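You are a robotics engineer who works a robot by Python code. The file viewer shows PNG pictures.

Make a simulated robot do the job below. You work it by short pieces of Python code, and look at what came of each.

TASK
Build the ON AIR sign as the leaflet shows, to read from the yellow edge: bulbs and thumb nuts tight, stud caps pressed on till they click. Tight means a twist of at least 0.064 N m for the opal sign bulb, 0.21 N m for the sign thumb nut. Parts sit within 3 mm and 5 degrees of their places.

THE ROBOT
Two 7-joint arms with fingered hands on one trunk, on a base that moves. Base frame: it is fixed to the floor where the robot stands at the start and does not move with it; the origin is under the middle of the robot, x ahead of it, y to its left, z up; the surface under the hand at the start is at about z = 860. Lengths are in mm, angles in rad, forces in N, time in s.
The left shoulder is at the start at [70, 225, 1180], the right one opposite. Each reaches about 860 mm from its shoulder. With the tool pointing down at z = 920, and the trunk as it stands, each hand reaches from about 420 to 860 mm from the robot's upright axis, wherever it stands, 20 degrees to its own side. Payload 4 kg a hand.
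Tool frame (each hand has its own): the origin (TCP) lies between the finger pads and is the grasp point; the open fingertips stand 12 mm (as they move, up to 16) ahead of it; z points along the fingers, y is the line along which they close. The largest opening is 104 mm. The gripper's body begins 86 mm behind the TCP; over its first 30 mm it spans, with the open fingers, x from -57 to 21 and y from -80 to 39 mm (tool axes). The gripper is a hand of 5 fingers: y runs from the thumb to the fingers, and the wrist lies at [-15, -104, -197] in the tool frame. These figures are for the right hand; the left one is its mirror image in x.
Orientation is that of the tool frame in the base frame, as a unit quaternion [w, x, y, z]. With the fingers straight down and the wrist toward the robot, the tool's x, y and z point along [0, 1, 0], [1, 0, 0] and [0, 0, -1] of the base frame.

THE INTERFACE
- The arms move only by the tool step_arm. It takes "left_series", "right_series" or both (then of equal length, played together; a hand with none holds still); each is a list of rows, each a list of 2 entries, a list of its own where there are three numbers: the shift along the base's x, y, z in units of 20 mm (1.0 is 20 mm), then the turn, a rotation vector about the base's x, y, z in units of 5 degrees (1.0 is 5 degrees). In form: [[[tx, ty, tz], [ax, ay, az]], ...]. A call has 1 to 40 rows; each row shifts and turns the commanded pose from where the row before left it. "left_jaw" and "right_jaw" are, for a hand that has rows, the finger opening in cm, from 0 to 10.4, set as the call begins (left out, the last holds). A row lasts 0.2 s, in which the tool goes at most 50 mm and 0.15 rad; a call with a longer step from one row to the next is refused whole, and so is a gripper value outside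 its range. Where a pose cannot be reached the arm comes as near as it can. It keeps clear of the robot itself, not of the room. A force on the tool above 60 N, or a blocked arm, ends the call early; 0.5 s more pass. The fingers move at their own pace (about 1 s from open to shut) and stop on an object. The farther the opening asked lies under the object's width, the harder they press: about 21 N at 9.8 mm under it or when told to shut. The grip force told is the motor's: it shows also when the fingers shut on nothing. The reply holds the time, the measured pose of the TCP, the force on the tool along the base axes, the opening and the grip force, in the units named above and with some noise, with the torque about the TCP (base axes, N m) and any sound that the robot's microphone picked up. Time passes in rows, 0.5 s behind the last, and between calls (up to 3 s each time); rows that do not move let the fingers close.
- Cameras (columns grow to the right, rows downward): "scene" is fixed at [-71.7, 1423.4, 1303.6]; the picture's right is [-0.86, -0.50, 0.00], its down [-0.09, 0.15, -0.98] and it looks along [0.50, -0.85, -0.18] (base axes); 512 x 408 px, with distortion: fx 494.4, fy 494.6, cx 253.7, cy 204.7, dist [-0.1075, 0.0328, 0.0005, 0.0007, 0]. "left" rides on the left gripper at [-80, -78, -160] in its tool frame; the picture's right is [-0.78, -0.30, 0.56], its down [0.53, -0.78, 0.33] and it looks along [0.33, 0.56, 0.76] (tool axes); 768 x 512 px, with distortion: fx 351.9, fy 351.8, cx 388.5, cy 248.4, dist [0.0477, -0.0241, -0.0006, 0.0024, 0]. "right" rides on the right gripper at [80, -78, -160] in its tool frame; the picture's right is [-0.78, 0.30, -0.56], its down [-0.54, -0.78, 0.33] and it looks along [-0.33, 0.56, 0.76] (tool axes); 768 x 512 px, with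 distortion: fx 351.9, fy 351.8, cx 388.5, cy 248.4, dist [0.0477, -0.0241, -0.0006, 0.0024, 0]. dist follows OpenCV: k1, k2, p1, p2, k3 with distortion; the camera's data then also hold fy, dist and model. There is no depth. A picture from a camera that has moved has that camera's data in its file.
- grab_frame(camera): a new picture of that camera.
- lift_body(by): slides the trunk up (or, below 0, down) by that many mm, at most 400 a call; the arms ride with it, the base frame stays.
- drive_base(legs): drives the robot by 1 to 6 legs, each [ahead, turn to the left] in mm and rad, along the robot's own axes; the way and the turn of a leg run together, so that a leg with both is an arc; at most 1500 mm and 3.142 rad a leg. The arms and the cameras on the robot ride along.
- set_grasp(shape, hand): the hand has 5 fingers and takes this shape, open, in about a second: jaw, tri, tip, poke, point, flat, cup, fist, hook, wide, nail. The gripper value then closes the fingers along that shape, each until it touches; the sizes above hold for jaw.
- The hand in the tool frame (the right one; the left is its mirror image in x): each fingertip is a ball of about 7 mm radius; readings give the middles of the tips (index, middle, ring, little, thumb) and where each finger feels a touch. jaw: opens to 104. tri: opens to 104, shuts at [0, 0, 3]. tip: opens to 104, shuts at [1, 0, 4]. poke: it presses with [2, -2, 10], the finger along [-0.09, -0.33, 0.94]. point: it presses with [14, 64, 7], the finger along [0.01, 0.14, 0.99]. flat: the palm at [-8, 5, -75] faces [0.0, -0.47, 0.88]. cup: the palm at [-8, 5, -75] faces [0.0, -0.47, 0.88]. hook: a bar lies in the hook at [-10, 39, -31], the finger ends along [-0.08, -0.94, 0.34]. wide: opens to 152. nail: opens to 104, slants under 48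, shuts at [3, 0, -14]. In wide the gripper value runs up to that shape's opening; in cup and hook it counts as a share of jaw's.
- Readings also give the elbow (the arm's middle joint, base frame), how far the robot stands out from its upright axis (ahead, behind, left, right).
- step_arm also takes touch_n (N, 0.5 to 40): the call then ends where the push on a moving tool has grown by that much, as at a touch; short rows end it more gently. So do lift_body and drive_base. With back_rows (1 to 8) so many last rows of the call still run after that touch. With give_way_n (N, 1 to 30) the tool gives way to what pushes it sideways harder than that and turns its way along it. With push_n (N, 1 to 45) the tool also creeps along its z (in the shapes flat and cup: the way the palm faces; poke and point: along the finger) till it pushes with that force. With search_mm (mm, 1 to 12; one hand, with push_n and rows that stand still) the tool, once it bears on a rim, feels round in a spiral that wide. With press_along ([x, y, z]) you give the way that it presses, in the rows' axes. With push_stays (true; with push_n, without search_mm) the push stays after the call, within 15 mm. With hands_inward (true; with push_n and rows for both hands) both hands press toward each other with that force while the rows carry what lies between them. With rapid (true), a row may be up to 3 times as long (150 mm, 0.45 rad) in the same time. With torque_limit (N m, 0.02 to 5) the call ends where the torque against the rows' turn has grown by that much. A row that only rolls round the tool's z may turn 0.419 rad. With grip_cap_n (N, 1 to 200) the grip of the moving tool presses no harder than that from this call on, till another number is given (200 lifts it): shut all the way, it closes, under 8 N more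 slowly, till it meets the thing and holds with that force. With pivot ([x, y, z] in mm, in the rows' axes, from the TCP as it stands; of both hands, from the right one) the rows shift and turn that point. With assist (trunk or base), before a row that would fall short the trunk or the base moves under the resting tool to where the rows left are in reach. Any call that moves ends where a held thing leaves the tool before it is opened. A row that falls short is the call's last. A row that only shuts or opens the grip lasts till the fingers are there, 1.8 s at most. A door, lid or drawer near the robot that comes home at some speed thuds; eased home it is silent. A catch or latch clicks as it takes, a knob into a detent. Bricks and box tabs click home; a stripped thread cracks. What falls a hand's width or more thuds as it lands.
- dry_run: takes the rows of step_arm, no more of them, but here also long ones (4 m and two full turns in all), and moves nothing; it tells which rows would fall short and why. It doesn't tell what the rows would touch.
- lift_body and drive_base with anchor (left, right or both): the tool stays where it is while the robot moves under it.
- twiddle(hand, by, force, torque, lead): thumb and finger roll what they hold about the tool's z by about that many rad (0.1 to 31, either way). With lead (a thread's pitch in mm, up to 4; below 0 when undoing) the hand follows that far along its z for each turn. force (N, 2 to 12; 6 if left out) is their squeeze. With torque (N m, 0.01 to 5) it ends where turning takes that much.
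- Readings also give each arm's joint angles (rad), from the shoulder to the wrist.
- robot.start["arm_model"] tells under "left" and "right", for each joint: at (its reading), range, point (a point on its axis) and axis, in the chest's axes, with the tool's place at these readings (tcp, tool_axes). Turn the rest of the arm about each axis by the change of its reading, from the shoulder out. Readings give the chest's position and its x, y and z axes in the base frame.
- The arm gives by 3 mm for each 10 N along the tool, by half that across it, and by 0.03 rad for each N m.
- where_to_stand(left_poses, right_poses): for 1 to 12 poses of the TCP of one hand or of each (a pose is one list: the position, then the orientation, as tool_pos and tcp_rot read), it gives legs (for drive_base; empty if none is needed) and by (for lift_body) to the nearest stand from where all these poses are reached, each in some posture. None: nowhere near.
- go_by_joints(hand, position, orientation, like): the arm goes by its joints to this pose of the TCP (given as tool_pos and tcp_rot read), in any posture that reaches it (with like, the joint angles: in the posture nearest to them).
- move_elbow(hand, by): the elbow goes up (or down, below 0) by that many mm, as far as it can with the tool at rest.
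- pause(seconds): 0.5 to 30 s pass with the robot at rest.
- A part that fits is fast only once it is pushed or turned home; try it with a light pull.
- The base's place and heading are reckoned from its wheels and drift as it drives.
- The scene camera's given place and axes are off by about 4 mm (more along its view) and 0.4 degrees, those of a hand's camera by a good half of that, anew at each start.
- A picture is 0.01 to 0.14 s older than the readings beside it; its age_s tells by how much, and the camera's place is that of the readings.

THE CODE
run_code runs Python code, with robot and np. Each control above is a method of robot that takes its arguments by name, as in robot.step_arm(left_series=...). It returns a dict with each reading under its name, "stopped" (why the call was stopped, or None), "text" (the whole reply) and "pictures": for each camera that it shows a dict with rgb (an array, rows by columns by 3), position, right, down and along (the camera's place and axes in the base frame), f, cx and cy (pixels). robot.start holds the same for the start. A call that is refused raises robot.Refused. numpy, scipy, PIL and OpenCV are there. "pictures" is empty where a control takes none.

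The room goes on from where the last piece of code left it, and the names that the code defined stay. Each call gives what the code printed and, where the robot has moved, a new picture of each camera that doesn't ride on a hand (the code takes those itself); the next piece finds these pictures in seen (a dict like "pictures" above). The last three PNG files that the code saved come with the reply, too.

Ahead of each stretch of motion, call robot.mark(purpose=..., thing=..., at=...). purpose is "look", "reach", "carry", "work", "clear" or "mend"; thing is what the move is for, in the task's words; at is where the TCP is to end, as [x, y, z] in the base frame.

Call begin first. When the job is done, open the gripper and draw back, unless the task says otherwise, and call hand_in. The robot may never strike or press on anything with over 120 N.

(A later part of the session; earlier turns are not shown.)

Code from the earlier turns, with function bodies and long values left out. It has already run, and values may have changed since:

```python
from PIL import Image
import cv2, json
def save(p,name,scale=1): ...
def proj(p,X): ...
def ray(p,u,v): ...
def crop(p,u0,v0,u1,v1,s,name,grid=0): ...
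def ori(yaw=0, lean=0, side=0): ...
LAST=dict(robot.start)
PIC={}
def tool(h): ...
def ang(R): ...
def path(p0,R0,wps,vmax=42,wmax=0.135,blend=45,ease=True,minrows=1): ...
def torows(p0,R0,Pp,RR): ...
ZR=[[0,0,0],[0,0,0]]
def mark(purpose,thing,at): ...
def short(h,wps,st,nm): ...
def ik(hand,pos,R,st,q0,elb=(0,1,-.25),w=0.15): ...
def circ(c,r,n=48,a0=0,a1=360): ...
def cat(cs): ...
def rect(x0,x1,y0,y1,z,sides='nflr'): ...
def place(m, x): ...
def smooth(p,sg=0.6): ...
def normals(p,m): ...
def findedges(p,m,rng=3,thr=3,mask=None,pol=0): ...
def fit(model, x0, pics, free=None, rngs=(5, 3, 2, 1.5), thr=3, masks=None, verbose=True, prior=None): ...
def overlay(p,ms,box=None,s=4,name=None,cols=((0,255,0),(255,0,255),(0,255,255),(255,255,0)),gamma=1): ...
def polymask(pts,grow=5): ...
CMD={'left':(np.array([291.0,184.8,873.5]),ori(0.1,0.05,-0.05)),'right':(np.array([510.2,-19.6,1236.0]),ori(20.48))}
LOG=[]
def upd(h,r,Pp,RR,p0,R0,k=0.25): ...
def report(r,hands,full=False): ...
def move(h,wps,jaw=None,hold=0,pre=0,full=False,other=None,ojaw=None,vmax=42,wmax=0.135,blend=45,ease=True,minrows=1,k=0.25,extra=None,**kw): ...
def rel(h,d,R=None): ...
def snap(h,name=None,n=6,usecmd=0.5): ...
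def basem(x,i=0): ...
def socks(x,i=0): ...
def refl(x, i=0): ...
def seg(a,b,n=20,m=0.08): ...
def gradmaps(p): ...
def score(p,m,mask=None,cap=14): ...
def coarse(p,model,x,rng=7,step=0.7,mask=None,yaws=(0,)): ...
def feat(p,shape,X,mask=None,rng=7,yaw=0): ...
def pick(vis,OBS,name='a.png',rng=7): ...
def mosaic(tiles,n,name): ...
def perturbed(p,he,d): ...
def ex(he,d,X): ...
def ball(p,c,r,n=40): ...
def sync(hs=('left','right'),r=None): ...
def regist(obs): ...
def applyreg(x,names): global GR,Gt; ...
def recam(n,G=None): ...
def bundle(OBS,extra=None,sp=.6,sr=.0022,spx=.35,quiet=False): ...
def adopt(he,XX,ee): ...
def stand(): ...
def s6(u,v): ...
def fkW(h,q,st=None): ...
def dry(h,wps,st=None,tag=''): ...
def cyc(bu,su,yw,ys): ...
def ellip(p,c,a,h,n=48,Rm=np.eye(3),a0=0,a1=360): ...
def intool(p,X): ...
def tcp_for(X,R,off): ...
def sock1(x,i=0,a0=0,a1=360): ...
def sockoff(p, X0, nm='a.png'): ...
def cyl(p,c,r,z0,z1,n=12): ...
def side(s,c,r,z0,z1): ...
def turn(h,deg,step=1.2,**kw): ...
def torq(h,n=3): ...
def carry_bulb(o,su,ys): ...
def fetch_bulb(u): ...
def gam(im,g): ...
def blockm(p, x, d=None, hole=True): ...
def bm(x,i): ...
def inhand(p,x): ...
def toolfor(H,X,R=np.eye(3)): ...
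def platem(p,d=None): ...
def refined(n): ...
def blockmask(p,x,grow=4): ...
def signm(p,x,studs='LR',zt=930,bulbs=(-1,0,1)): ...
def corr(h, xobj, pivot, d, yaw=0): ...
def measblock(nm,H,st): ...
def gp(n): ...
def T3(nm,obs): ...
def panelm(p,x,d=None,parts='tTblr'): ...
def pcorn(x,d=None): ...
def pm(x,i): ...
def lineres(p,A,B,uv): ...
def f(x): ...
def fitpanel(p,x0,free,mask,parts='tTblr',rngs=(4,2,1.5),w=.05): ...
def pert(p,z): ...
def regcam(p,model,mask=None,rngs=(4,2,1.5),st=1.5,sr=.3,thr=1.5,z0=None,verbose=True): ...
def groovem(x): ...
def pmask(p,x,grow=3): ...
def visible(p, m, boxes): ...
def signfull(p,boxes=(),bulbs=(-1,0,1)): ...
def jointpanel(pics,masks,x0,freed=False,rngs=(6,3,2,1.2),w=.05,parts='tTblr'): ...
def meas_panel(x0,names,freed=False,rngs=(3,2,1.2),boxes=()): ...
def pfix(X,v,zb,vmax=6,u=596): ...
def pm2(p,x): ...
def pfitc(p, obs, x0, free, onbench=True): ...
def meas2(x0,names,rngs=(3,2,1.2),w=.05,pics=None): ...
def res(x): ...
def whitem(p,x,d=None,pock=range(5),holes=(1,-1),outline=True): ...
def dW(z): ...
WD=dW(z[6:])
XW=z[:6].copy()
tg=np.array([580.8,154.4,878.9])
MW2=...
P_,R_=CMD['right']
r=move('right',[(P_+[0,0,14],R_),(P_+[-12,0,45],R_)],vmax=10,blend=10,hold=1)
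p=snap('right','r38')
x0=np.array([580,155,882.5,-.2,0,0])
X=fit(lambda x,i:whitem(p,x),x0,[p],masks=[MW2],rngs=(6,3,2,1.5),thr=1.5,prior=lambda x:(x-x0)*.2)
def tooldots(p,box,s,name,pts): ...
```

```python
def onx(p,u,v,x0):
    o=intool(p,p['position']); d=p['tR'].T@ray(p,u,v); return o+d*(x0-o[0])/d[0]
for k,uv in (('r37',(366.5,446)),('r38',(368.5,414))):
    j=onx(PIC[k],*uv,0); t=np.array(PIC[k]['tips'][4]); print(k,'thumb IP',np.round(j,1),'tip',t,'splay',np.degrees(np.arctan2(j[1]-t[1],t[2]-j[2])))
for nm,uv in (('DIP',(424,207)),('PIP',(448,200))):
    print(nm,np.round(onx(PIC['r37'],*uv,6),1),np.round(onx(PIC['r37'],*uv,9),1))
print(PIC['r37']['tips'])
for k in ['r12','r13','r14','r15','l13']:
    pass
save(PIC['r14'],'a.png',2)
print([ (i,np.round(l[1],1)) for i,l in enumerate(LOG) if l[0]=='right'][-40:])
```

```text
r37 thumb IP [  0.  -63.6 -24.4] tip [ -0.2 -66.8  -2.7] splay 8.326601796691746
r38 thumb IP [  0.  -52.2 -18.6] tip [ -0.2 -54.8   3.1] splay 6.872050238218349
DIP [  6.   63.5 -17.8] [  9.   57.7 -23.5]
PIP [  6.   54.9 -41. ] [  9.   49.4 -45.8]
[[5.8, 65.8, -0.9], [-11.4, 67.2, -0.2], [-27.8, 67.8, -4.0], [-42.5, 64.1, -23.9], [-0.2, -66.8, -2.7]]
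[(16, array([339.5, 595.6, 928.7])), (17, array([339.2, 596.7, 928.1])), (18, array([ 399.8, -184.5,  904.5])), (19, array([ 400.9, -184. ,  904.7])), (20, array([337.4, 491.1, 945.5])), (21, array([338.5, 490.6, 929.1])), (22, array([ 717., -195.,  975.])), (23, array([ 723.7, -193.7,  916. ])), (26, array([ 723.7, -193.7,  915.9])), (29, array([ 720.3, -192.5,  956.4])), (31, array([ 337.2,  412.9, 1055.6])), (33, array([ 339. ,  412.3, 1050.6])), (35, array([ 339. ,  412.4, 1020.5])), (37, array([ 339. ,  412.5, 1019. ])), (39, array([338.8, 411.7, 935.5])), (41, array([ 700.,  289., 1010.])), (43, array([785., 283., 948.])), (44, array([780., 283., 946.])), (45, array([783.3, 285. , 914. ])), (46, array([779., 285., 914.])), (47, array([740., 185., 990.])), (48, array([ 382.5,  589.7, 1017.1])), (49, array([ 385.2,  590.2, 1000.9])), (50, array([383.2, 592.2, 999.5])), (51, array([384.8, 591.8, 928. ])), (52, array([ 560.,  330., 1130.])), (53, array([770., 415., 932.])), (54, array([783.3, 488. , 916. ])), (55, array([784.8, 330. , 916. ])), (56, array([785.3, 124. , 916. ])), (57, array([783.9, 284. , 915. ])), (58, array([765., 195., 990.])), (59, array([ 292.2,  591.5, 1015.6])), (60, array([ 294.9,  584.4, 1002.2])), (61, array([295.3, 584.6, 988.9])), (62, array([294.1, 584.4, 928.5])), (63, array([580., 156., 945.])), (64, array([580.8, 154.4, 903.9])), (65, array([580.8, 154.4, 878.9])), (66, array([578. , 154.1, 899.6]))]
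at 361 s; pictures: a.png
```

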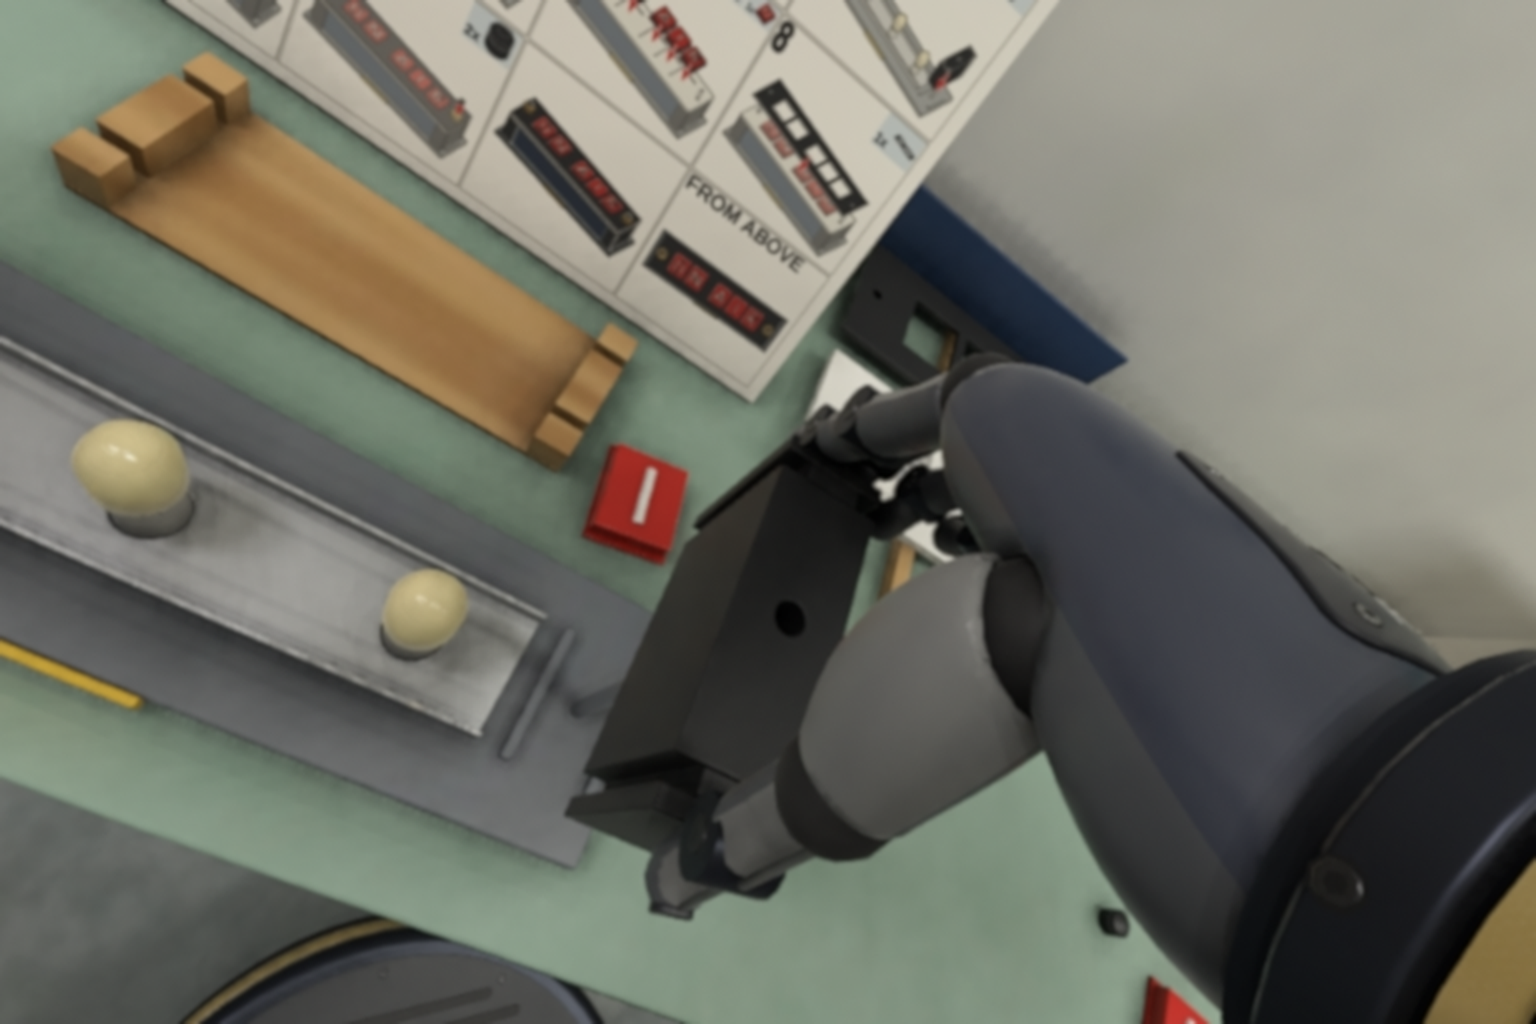

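```python
P_,R_=CMD['right']; d=X[:3]-p['tp']
Rw=ori(-.25,0,-4)
tg=np.array([580.9,154.6,873.8]); print(P_+d-[0,0,8.5])
mark('mend','white letter plate',tg)
r=move('right',[(tg+[0,0,22],Rw),(tg,Rw)],jaw=119,pre=2,vmax=5,blend=2,ease=False,touch_n=3)
r=robot.step_arm(right_series=[ZR],right_jaw=8.4); report(r,['right']); print(LAST['right_fingertips'])
p=snap('right','r38'); x0=X.copy()
X=fit(lambda x,i:whitem(p,x),x0,[p],masks=[MW2],rngs=(5,3,2,1.5),thr=1.5,prior=lambda x:(x-x0)*.2); HW=inhand(p,X)
save(p,'a.png',2)
```

```text
[579.42830856 154.61905112 873.85205445]
   right_touch: [[7.5, 52.7, -8.3], -, -, -, -]
right W [580.8 153.9 875.1] [-0.16 -0.26 -4.  ] cmd [581.  154.6 874.2] [-0.23 -0.07 -4.  ] F [-0.5  0.   0.7] T [ 0.039 -0.018  0.   ] gap 113.4 grip 0.1 elbow [ 386. -133. 1146.] t 363.4
   right_touch: [[5.7, 51.2, -6.5], [-11.5, 51.9, 3.6], [-27.0, 52.1, -0.7], -, [1.2, -56.4, -5.2]]
right W [580.6 156.1 876.5] [-0.11 -0.41 -3.82] cmd [581.  154.6 874.2] [-0.23 -0.07 -4.  ] F [-1.3 -0.   4.4] T [ 0.031  0.118 -0.04 ] gap 97.3 grip 20.4 elbow [ 388. -135. 1149.] t 364.7
[[5.2, 59.3, 1.6], [-10.6, 56.9, 3.8], [-27.4, 57.0, 0.0], [-43.2, 54.0, -17.6], [-0.8, -63.0, 0.6]]
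fit [580.53 155.76 881.79  -0.54   0.88  -0.06] n [201] med 0.15 sd [0.05 0.03 0.07 0.03 0.12 0.04]
  in tool [-0.66 -0.09 -5.23] rel. angles [-0.37  0.5   3.76]
at 365 s; pictures: scene, a.png
```

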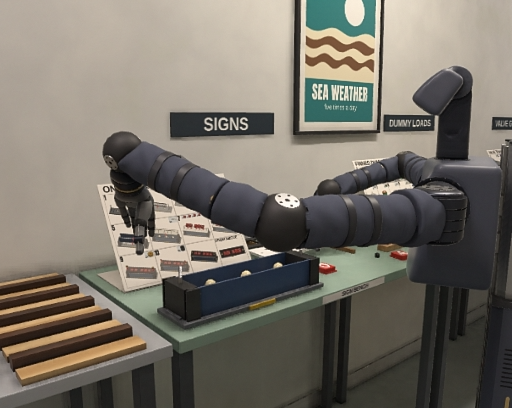

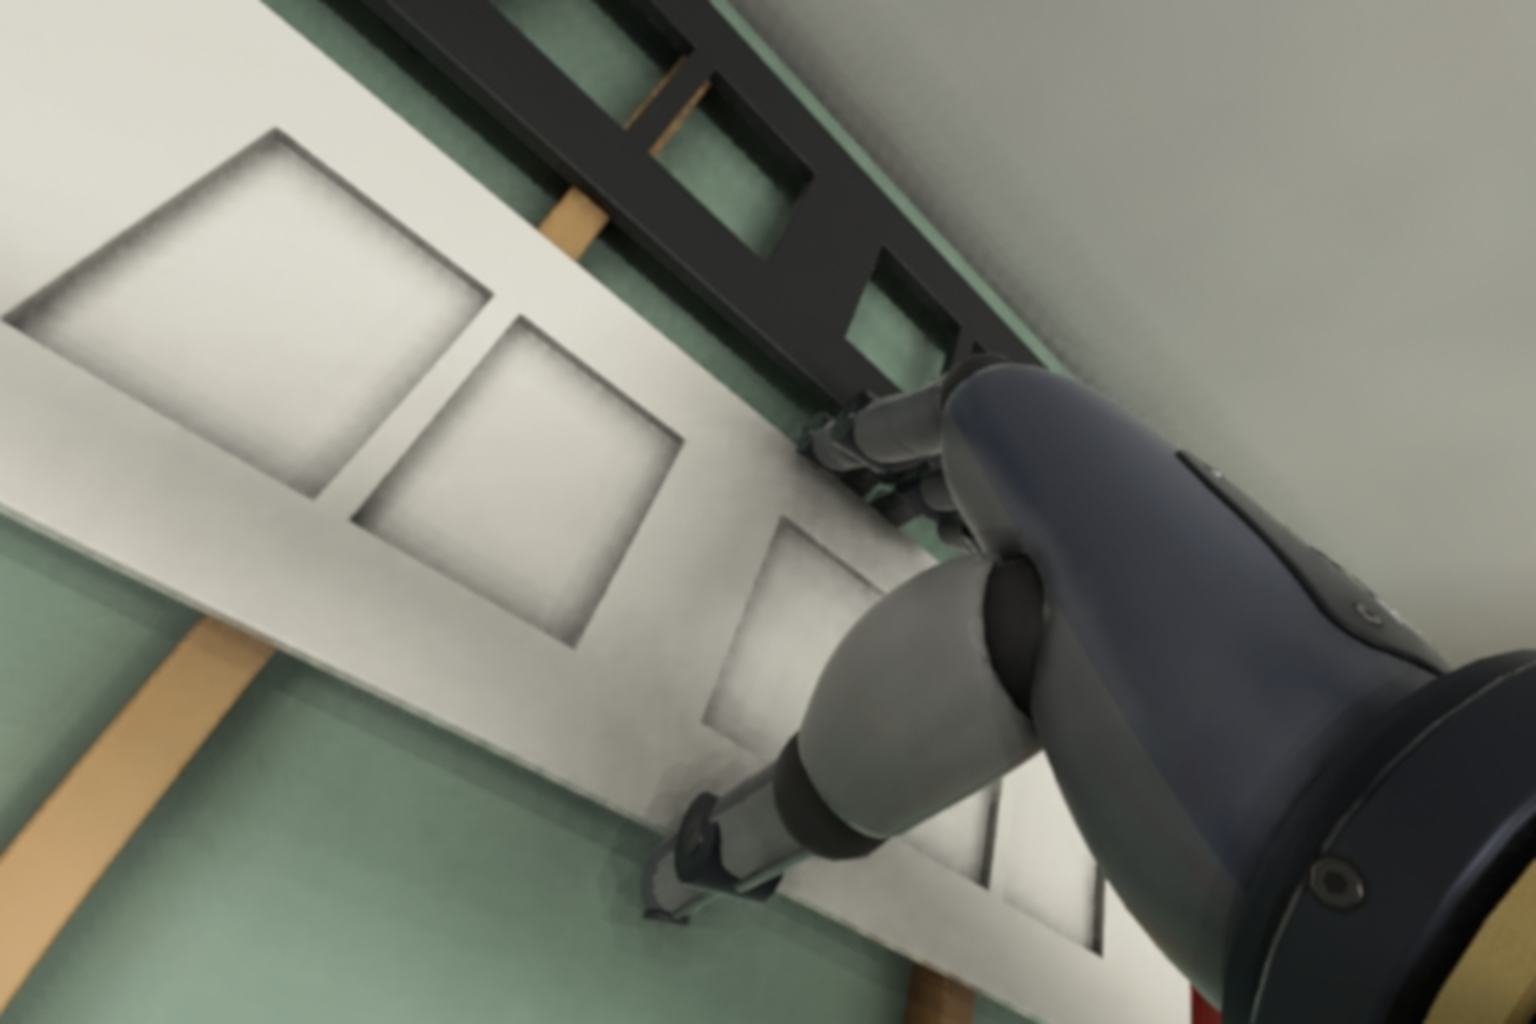

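```python
P_,R_=CMD['right']
mark('carry','white letter plate',(337.4,596,1000))
r=move('right',[(P_+[0,0,7],R_)],vmax=2,ease=False,hold=2)
print(r.get('right_mean force'))
p=snap('right','r39'); x0=np.r_[p['tp']+[-1.5,0,5.2],-.3,0,0]
X=fit(lambda x,i:whitem(p,x),x0,[p],masks=[MW2],rngs=(8,5,3,2,1.5),thr=1.5,prior=lambda x:(x-x0)*.2); HW=inhand(p,X)
overlay(p,[whitem(p,X)],[0,0,768,512],2,'a.png',gamma=.9); print(LAST['right_fingertips'])
```

```text
right_touch: [[5.2, 51.9, -4.6], [-11.4, 52.1, 4.9], [-27.7, 51.9, 0.2], -, [0.0, -56.7, -0.2]]
right W [581.7 154.1 881.2] [-0.06 -0.34 -3.83] cmd [581.1 154.5 881.2] [-0.19 -0.13 -3.96] F [-0.4  0.4 -1.4] T [0.06  0.097 0.   ] gap 97.5 grip 21.0 elbow [ 385. -136. 1149.] t 366.1
[-0.66, 0.03, -1.02]
fit [579.74 153.82 883.45  -0.84  -1.72  -0.11] n [303] med 0.13 sd [0.04 0.03 0.06 0.02 0.11 0.03]
  in tool [-0.44 -2.   -2.18] rel. angles [-0.89 -2.    3.72]
[[5.2, 59.3, 1.6], [-10.5, 58.3, 4.4], [-28.2, 58.0, 0.2], [-43.2, 54.0, -17.6], [0.2, -61.1, 1.1]]
at 366 s; pictures: scene, a.png
```

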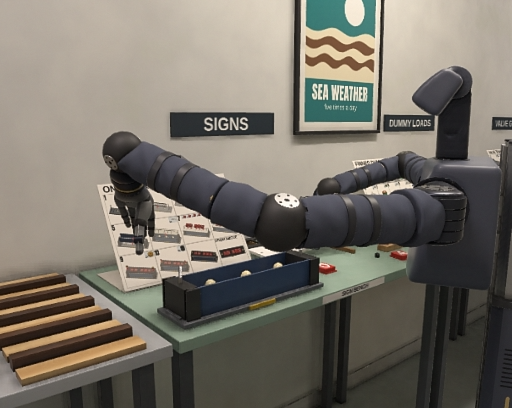

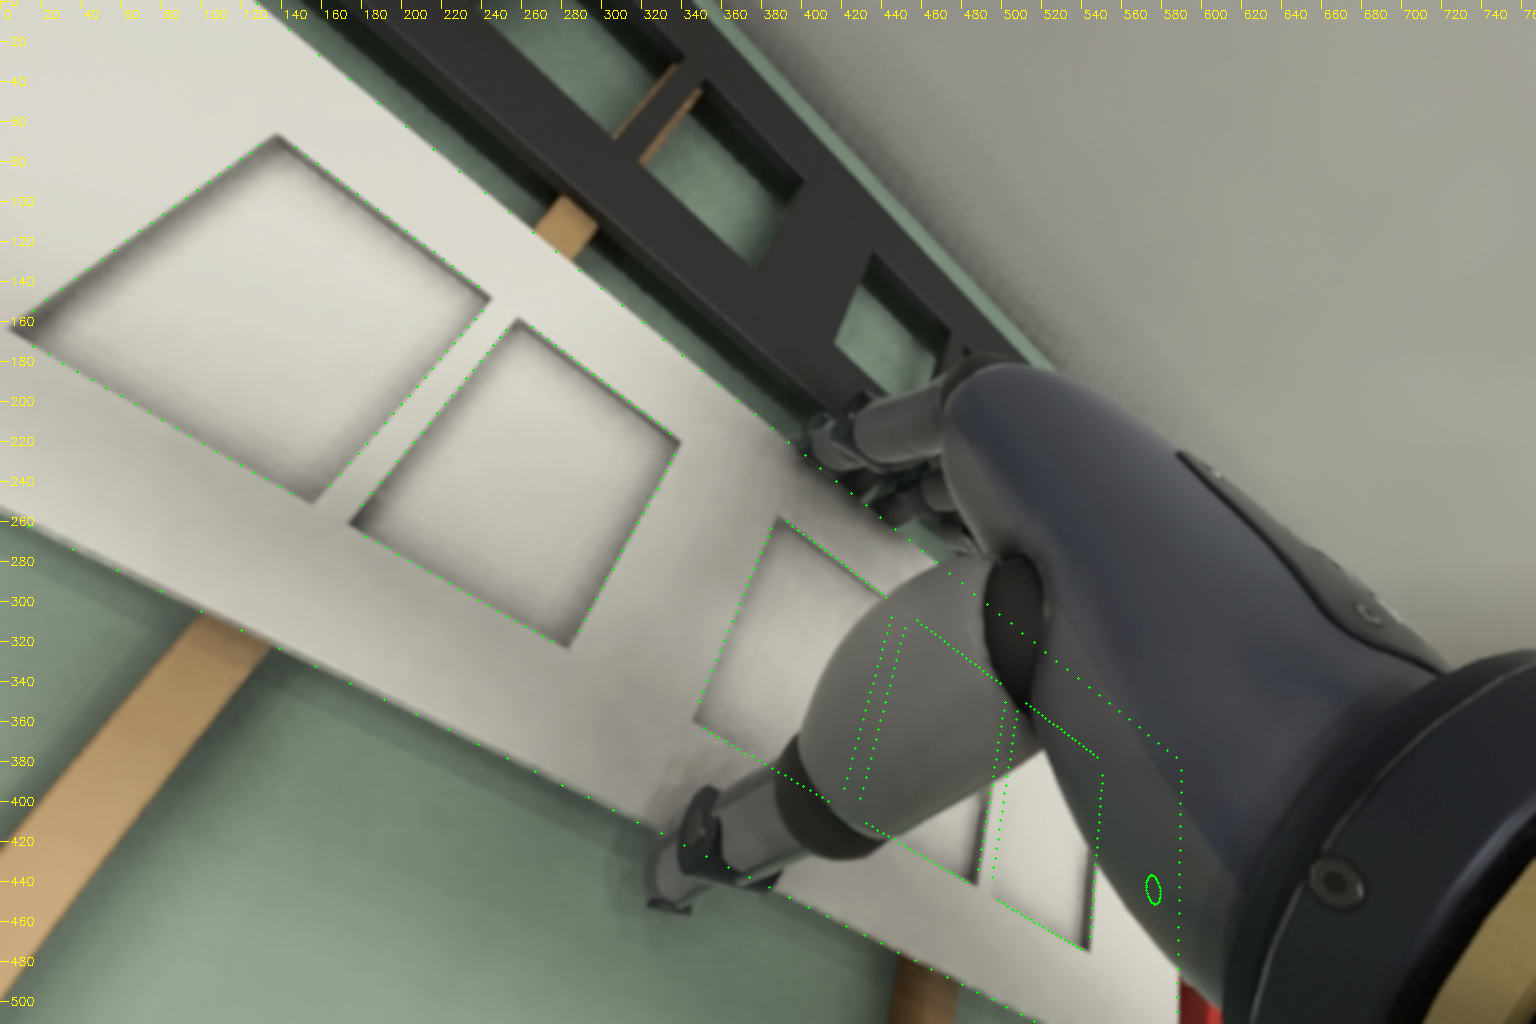

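```python
tooldots(PIC['r38'],[300,360,460,490],8,'a.png',PIC['r38']['tips'])
tooldots(PIC['r39'],[300,360,460,490],8,'b.png',PIC['r39']['tips'])
tooldots(PIC['r14'],[300,360,460,490],8,'c.png',PIC['r14']['tips'])
print(r['text'])
```

```text
clock: 366.1
left_tool_pos: [618.4, 688.4, 1048.8]
left_tcp_rot: [0.003, 0.954, 0.299, -0.002]
left_contact_force: [-0.6, 0.6, -0.2]
left_mean force: [-0.13, -0.32, -0.03]
left_ft_torque: [0.03, 0.01, -0.03]
left_finger_gap: 125.7
left_gripper_force: 0.0
left_shape: wide
left_fingertips: [[-5.7, 68.8, -4.2], [10.5, 69.2, -2.8], [27.7, 70.5, -7.4], [43.0, 66.5, -25.1], [0.0, -70.4, -4.0]]
left_joint angles: [1.592, 0.862, -1.127, 0.92, 1.861, -1.599, -0.969]
left_elbow: [284.8, 730.6, 1139.7]
right_tool_pos: [599.6, -62.2, 881.3]
right_tcp_rot: [0.015, 0.822, 0.569, -0.03]
right_contact_force: [-0.2, 0.5, -1.4]
right_mean force: [-0.66, 0.03, -1.02]
right_ft_torque: [0.09, 0.07, 0.0]
right_finger_gap: 97.5
right_gripper_force: 21.0
right_shape: wide
right_fingertips: [[5.2, 59.3, 1.6], [-10.5, 58.3, 4.4], [-28.2, 58.0, 0.2], [-43.2, 54.0, -17.6], [0.2, -61.1, 1.1]]
right_touch: [[5.2, 51.9, -4.6], [-11.4, 52.1, 4.9], [-27.7, 51.9, 0.2], -, [0.0, -56.7, -0.2]]
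right_joint angles: [1.819, 1.218, -2.009, 2.075, -2.255, 1.304, -1.67]
right_elbow: [314.5, -265.5, 1148.6]
right joints allow a turn about the tool's z of: [5.061, -0.873]
trunk travel left (down, up): [-618.0, 322.0]
robot x, y, heading: [51.0, 233.0, 0.129]
stands out: [702.0, 270.0, 539.0, 602.0]
chest position: [49.7, 232.1, 1125.3]
chest axes: [[0.9916, 0.1292, -0.0003], [-0.1292, 0.9916, 0.0], [0.0003, 0.0, 1.0]]
at 366 s; pictures: a.png, b.png, c.png
```

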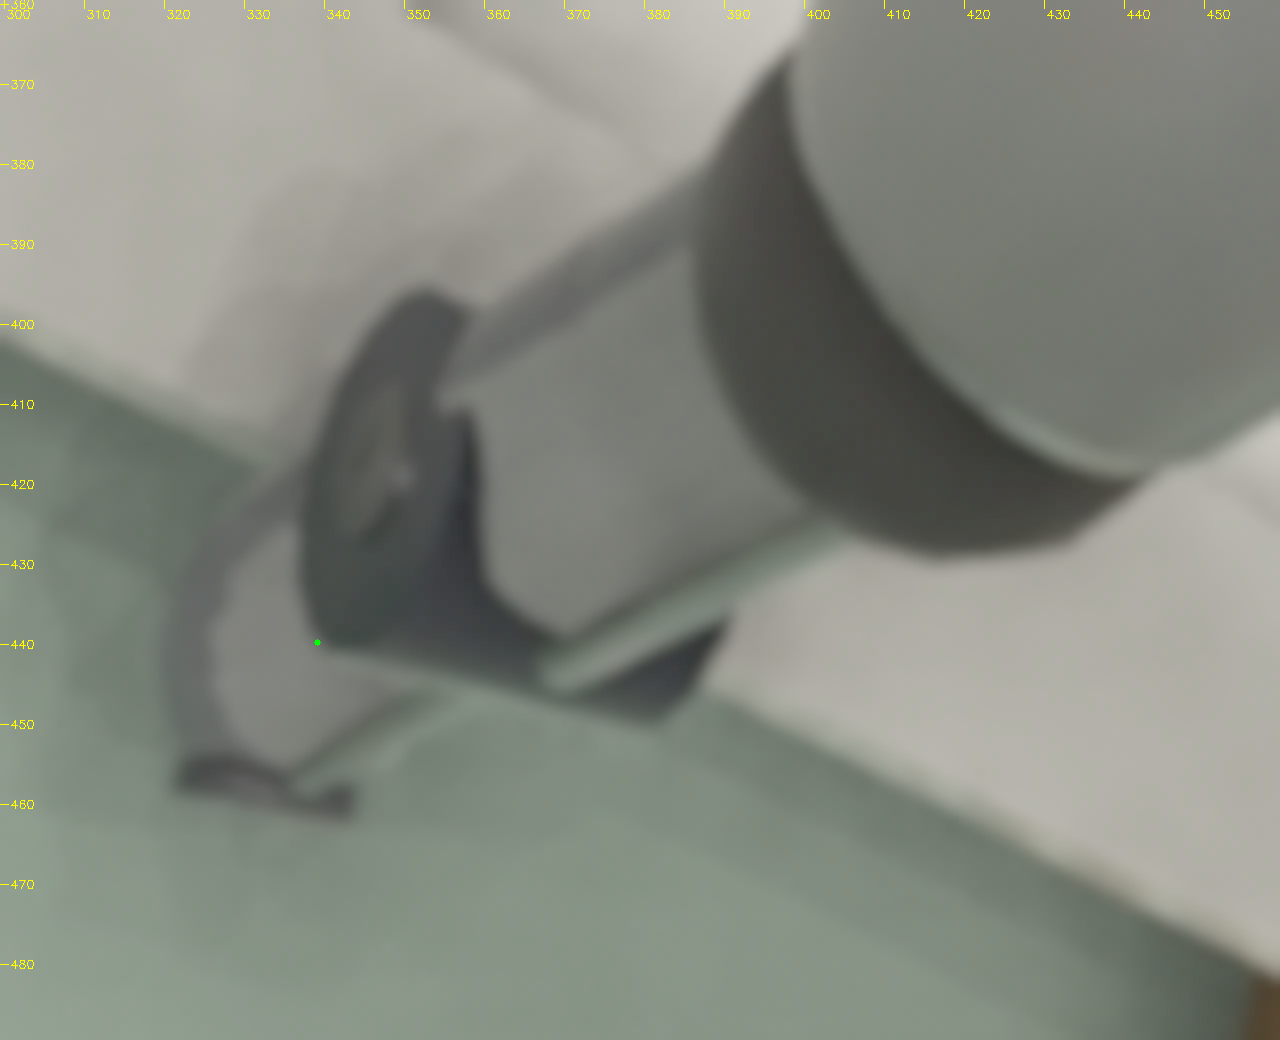

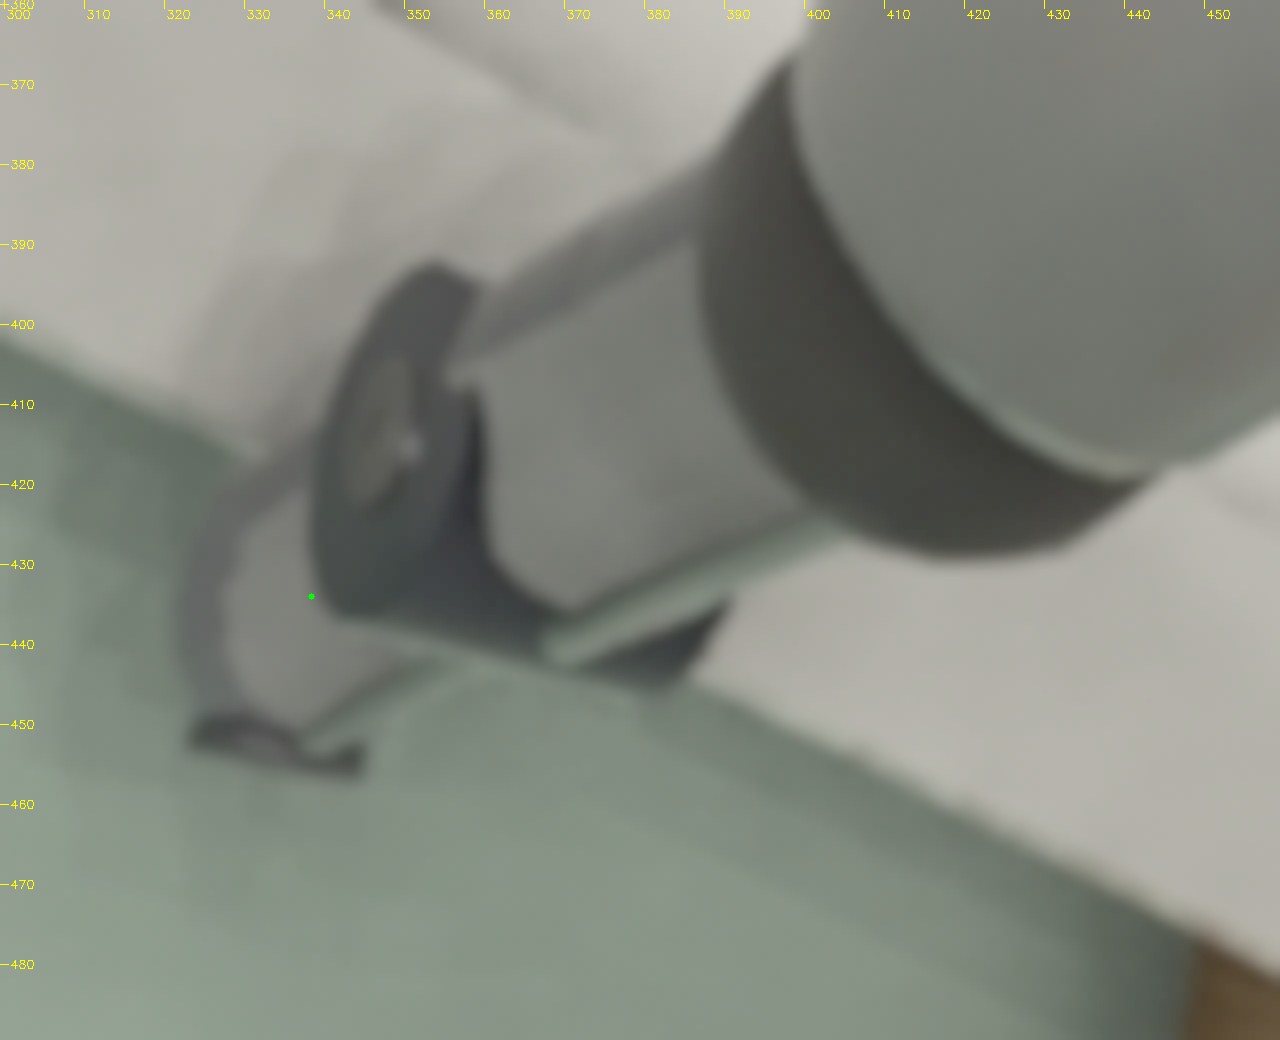

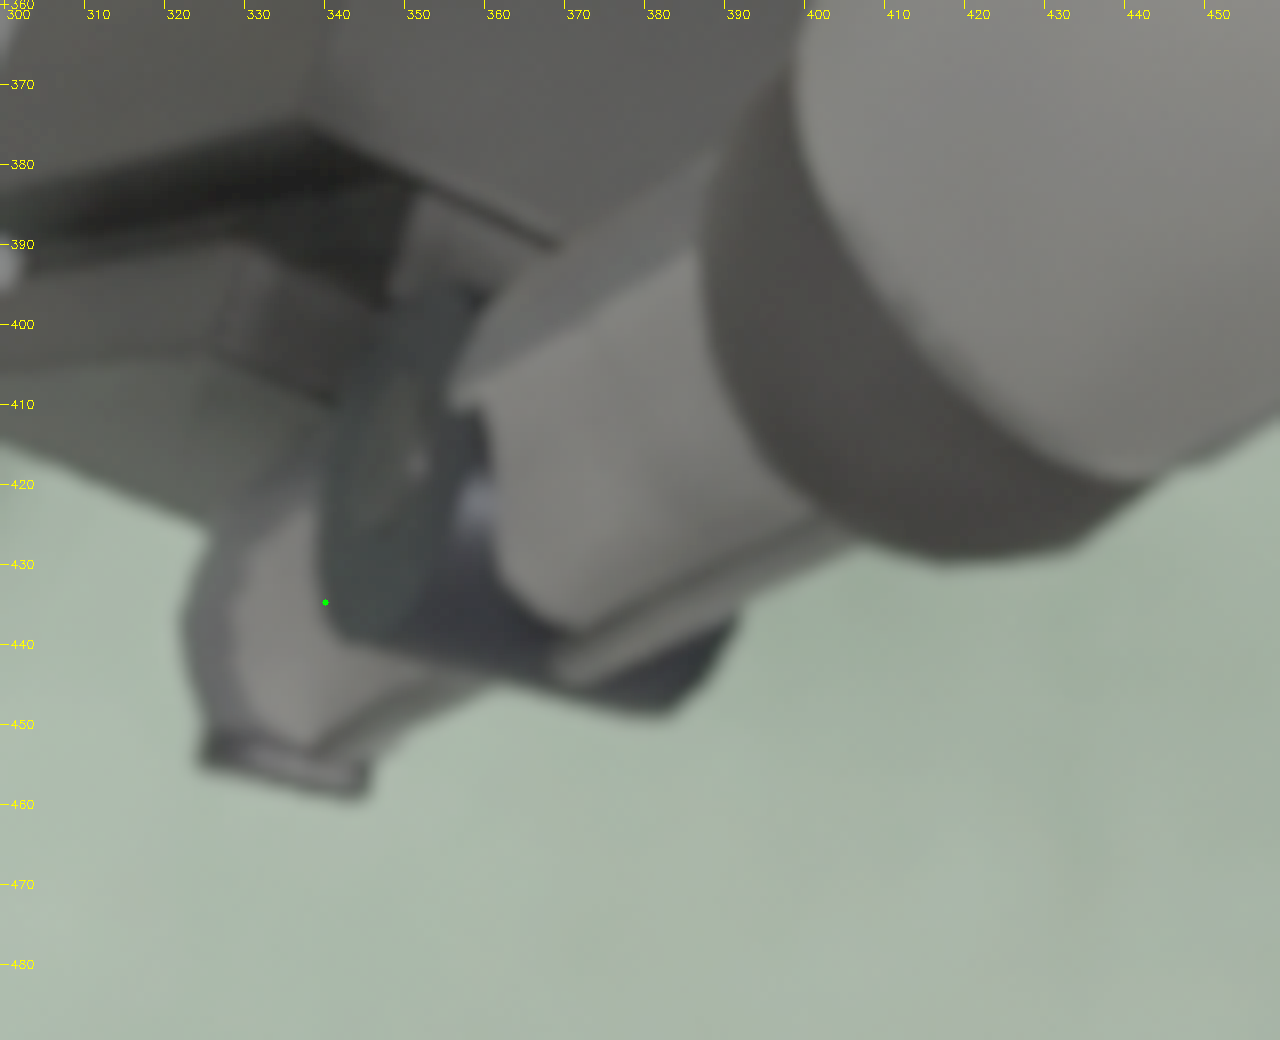

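```python
ims=[]
for k in ('r32','r28','r29','r31','r33','r34'):
    im=crop(PIC[k],340,295,420,385,6,None,10).copy(); im=(255*(im/255.)**.55).astype(np.uint8)
    u,v=proj(PIC[k],PIC[k]['tp']+PIC[k]['tR']@np.array(PIC[k]['tips'][4]))[0]; cv2.circle(im,(int((u-340+.5)*6),int((v-295+.5)*6)),3,(0,255,0),-1)
    cv2.putText(im,k,(200,40),0,1,(255,0,0),2); ims.append(im); print(k,PIC[k]['tips'][4],PIC[k]['tips'][0])
Image.fromarray(np.vstack([np.hstack(ims[:3]),np.hstack(ims[3:])])).save('a.png')
tooldots(PIC['r39'],[380,170,520,290],9,'b.png',PIC['r39']['tips'])
for k,uv in (('r38',(365,423)),('r39',(366,419.5)),('r14',(367,421.5))):
    j=onx(PIC[k],*uv,0); t=np.array(PIC[k]['tips'][4]); print(k,'thumb IP',np.round(j,1),'tip',t,'splay',np.degrees(np.arctan2(j[1]-t[1],t[2]-j[2])))
```

```text
r32 [0.1, -15.9, 2.7] [0.6, 14.9, 3.6]
r28 [-0.2, -18.0, 2.3] [0.9, 16.0, 4.0]
r29 [-0.8, -10.3, 3.4] [2.6, 5.4, 4.2]
r31 [0.6, -10.2, 3.0] [2.3, 5.0, 4.6]
r33 [-0.6, -8.0, 2.3] [0.7, 6.1, 3.9]
r34 [0.9, -7.9, 2.7] [0.7, 6.1, 3.9]
r38 thumb IP [  0.  -55.7 -18. ] tip [ -0.8 -63.    0.6] splay 21.43545890632426
r39 thumb IP [  0.  -54.3 -17.9] tip [  0.2 -61.1   1.1] splay 19.522007864283804
r14 thumb IP [  0.  -55.1 -19.2] tip [ -0.7 -61.1   1. ] splay 16.61243055744414
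at 366 s; pictures: a.png, b.png
```

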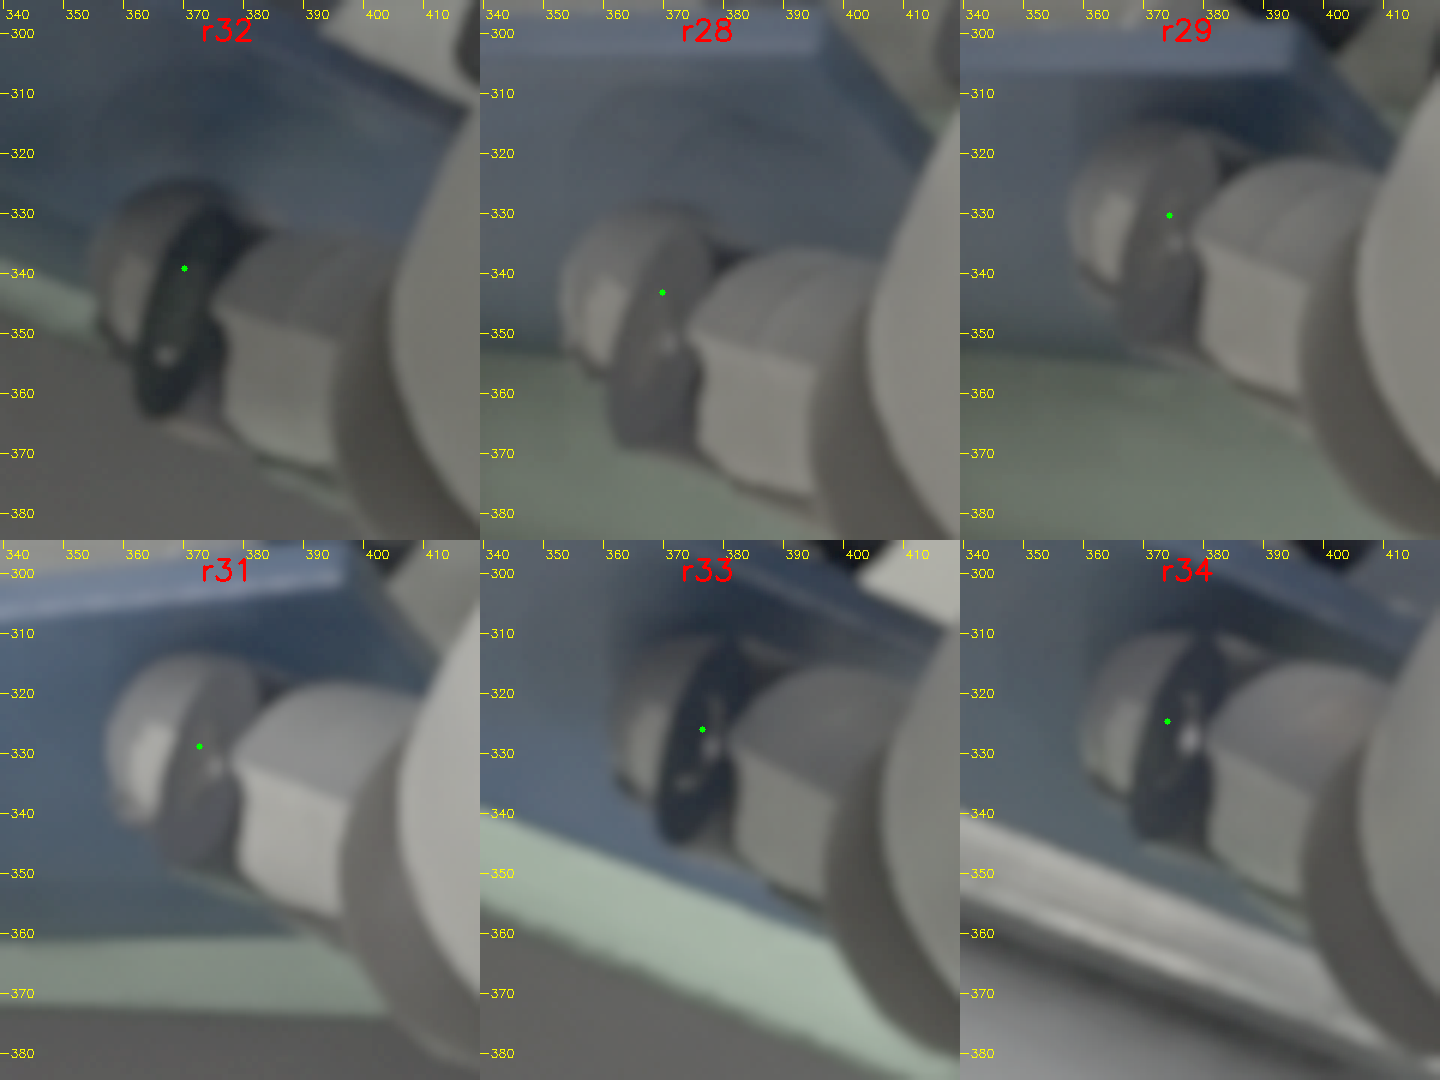

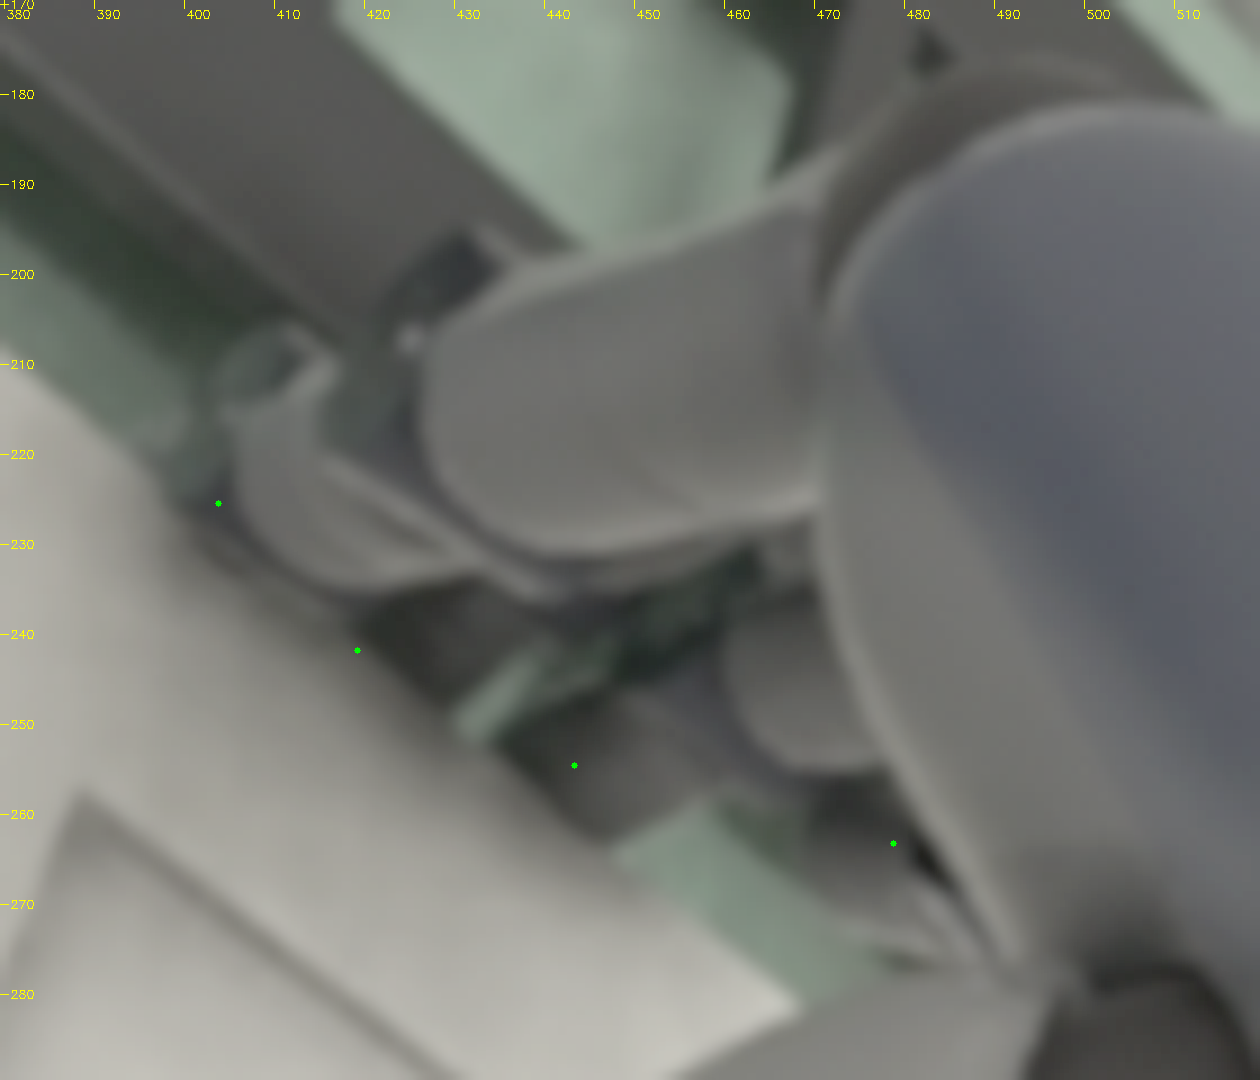

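```python
P_,R_=CMD['right']
Rw=ori(-.6,5,6); tg=np.array([580.6,155,874.9])
print(dry('right',[(tg,Rw),((560,156,930),Rw),((430,220,1004),Rw),((337,598,1000),Rw),((337,598,944),Rw)]))
mark('mend','white letter plate',tg)
r=move('right',[(P_+[0,0,-3.5],R_)],vmax=2,ease=False)
r=robot.step_arm(right_series=[ZR],right_jaw=12.0); report(r,['right'])
r=move('right',[(tg,Rw)],vmax=3,wmax=.05,ease=False,touch_n=3)
print(LAST['right_fingertips'])
p=snap('right','r40'); x0=np.array([580,154.3,882.3,-.6,0,0])
X=fit(lambda x,i:whitem(p,x),x0,[p],masks=[MW2],rngs=(8,5,3,2,1.5),thr=1.5,prior=lambda x:(x-x0)*.2); HW=inhand(p,X)
overlay(p,[whitem(p,X)],[0,0,768,512],2,'a.png',gamma=.9)
print(np.round([p['tp']+p['tR']@np.array(t) for t in LAST['right_fingertips']],1))
```

```text
right right: row 3 (row 3: joint 4 at its end ; short by 38.0 mm and 0.0 rad; another posture of the arm reaches the last pose
False
   right_touch: [[5.5, 53.1, -4.3], [-10.6, 52.3, 4.5], [-27.8, 51.8, 0.6], -, [-0.6, -53.6, -1.0]]
right W [580.7 155.  881. ] [-0.11 -0.76 -3.75] cmd [580.9 154.5 878.5] [-0.17 -0.29 -3.9 ] F [ 1.3 -0.7  3.8] T [ 0.088  0.449 -0.06 ] gap 97.6 grip 21.2 elbow [ 385. -136. 1149.] t 366.9
right W [580.8 154.9 880.8] [-0.13 -0.8  -3.74] cmd [580.9 154.5 878.5] [-0.17 -0.29 -3.9 ] F [-0.1 -0.3 -0.3] T [ 0.001 -0.032  0.03 ] gap 119.4 grip 0.1 elbow [ 385. -136. 1149.] t 371.7
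right W [581.8 154.1 874.6] [-0.49  5.24  5.83] cmd [580.9 154.8 874.9] [-0.57  5.06  5.96] F [-0.2 -0.4 -0.2] T [0.006 0.013 0.01 ] gap 119.3 grip 0.1 elbow [ 363. -163. 1131.] t 373.6
[[6.0, 66.7, -2.0], [-11.4, 67.4, -1.7], [-27.9, 67.0, -3.3], [-41.7, 61.2, -22.3], [-0.6, -67.1, -3.0]]
fit [580.48 154.54 881.37  -0.58   1.08   0.07] n [162] med 0.12 sd [0.07 0.05 0.12 0.05 0.16 0.09]
  in tool [ 1.15 -0.72 -6.77] rel. angles [-0.2   6.3  -5.77]
[[648.1 158.6 883.3]
 [648.7 141.4 881.3]
 [648.  124.8 881.1]
 [640.3 109.3 898. ]
 [514.7 154.4 871.4]]
at 374 s; pictures: scene, a.png
```

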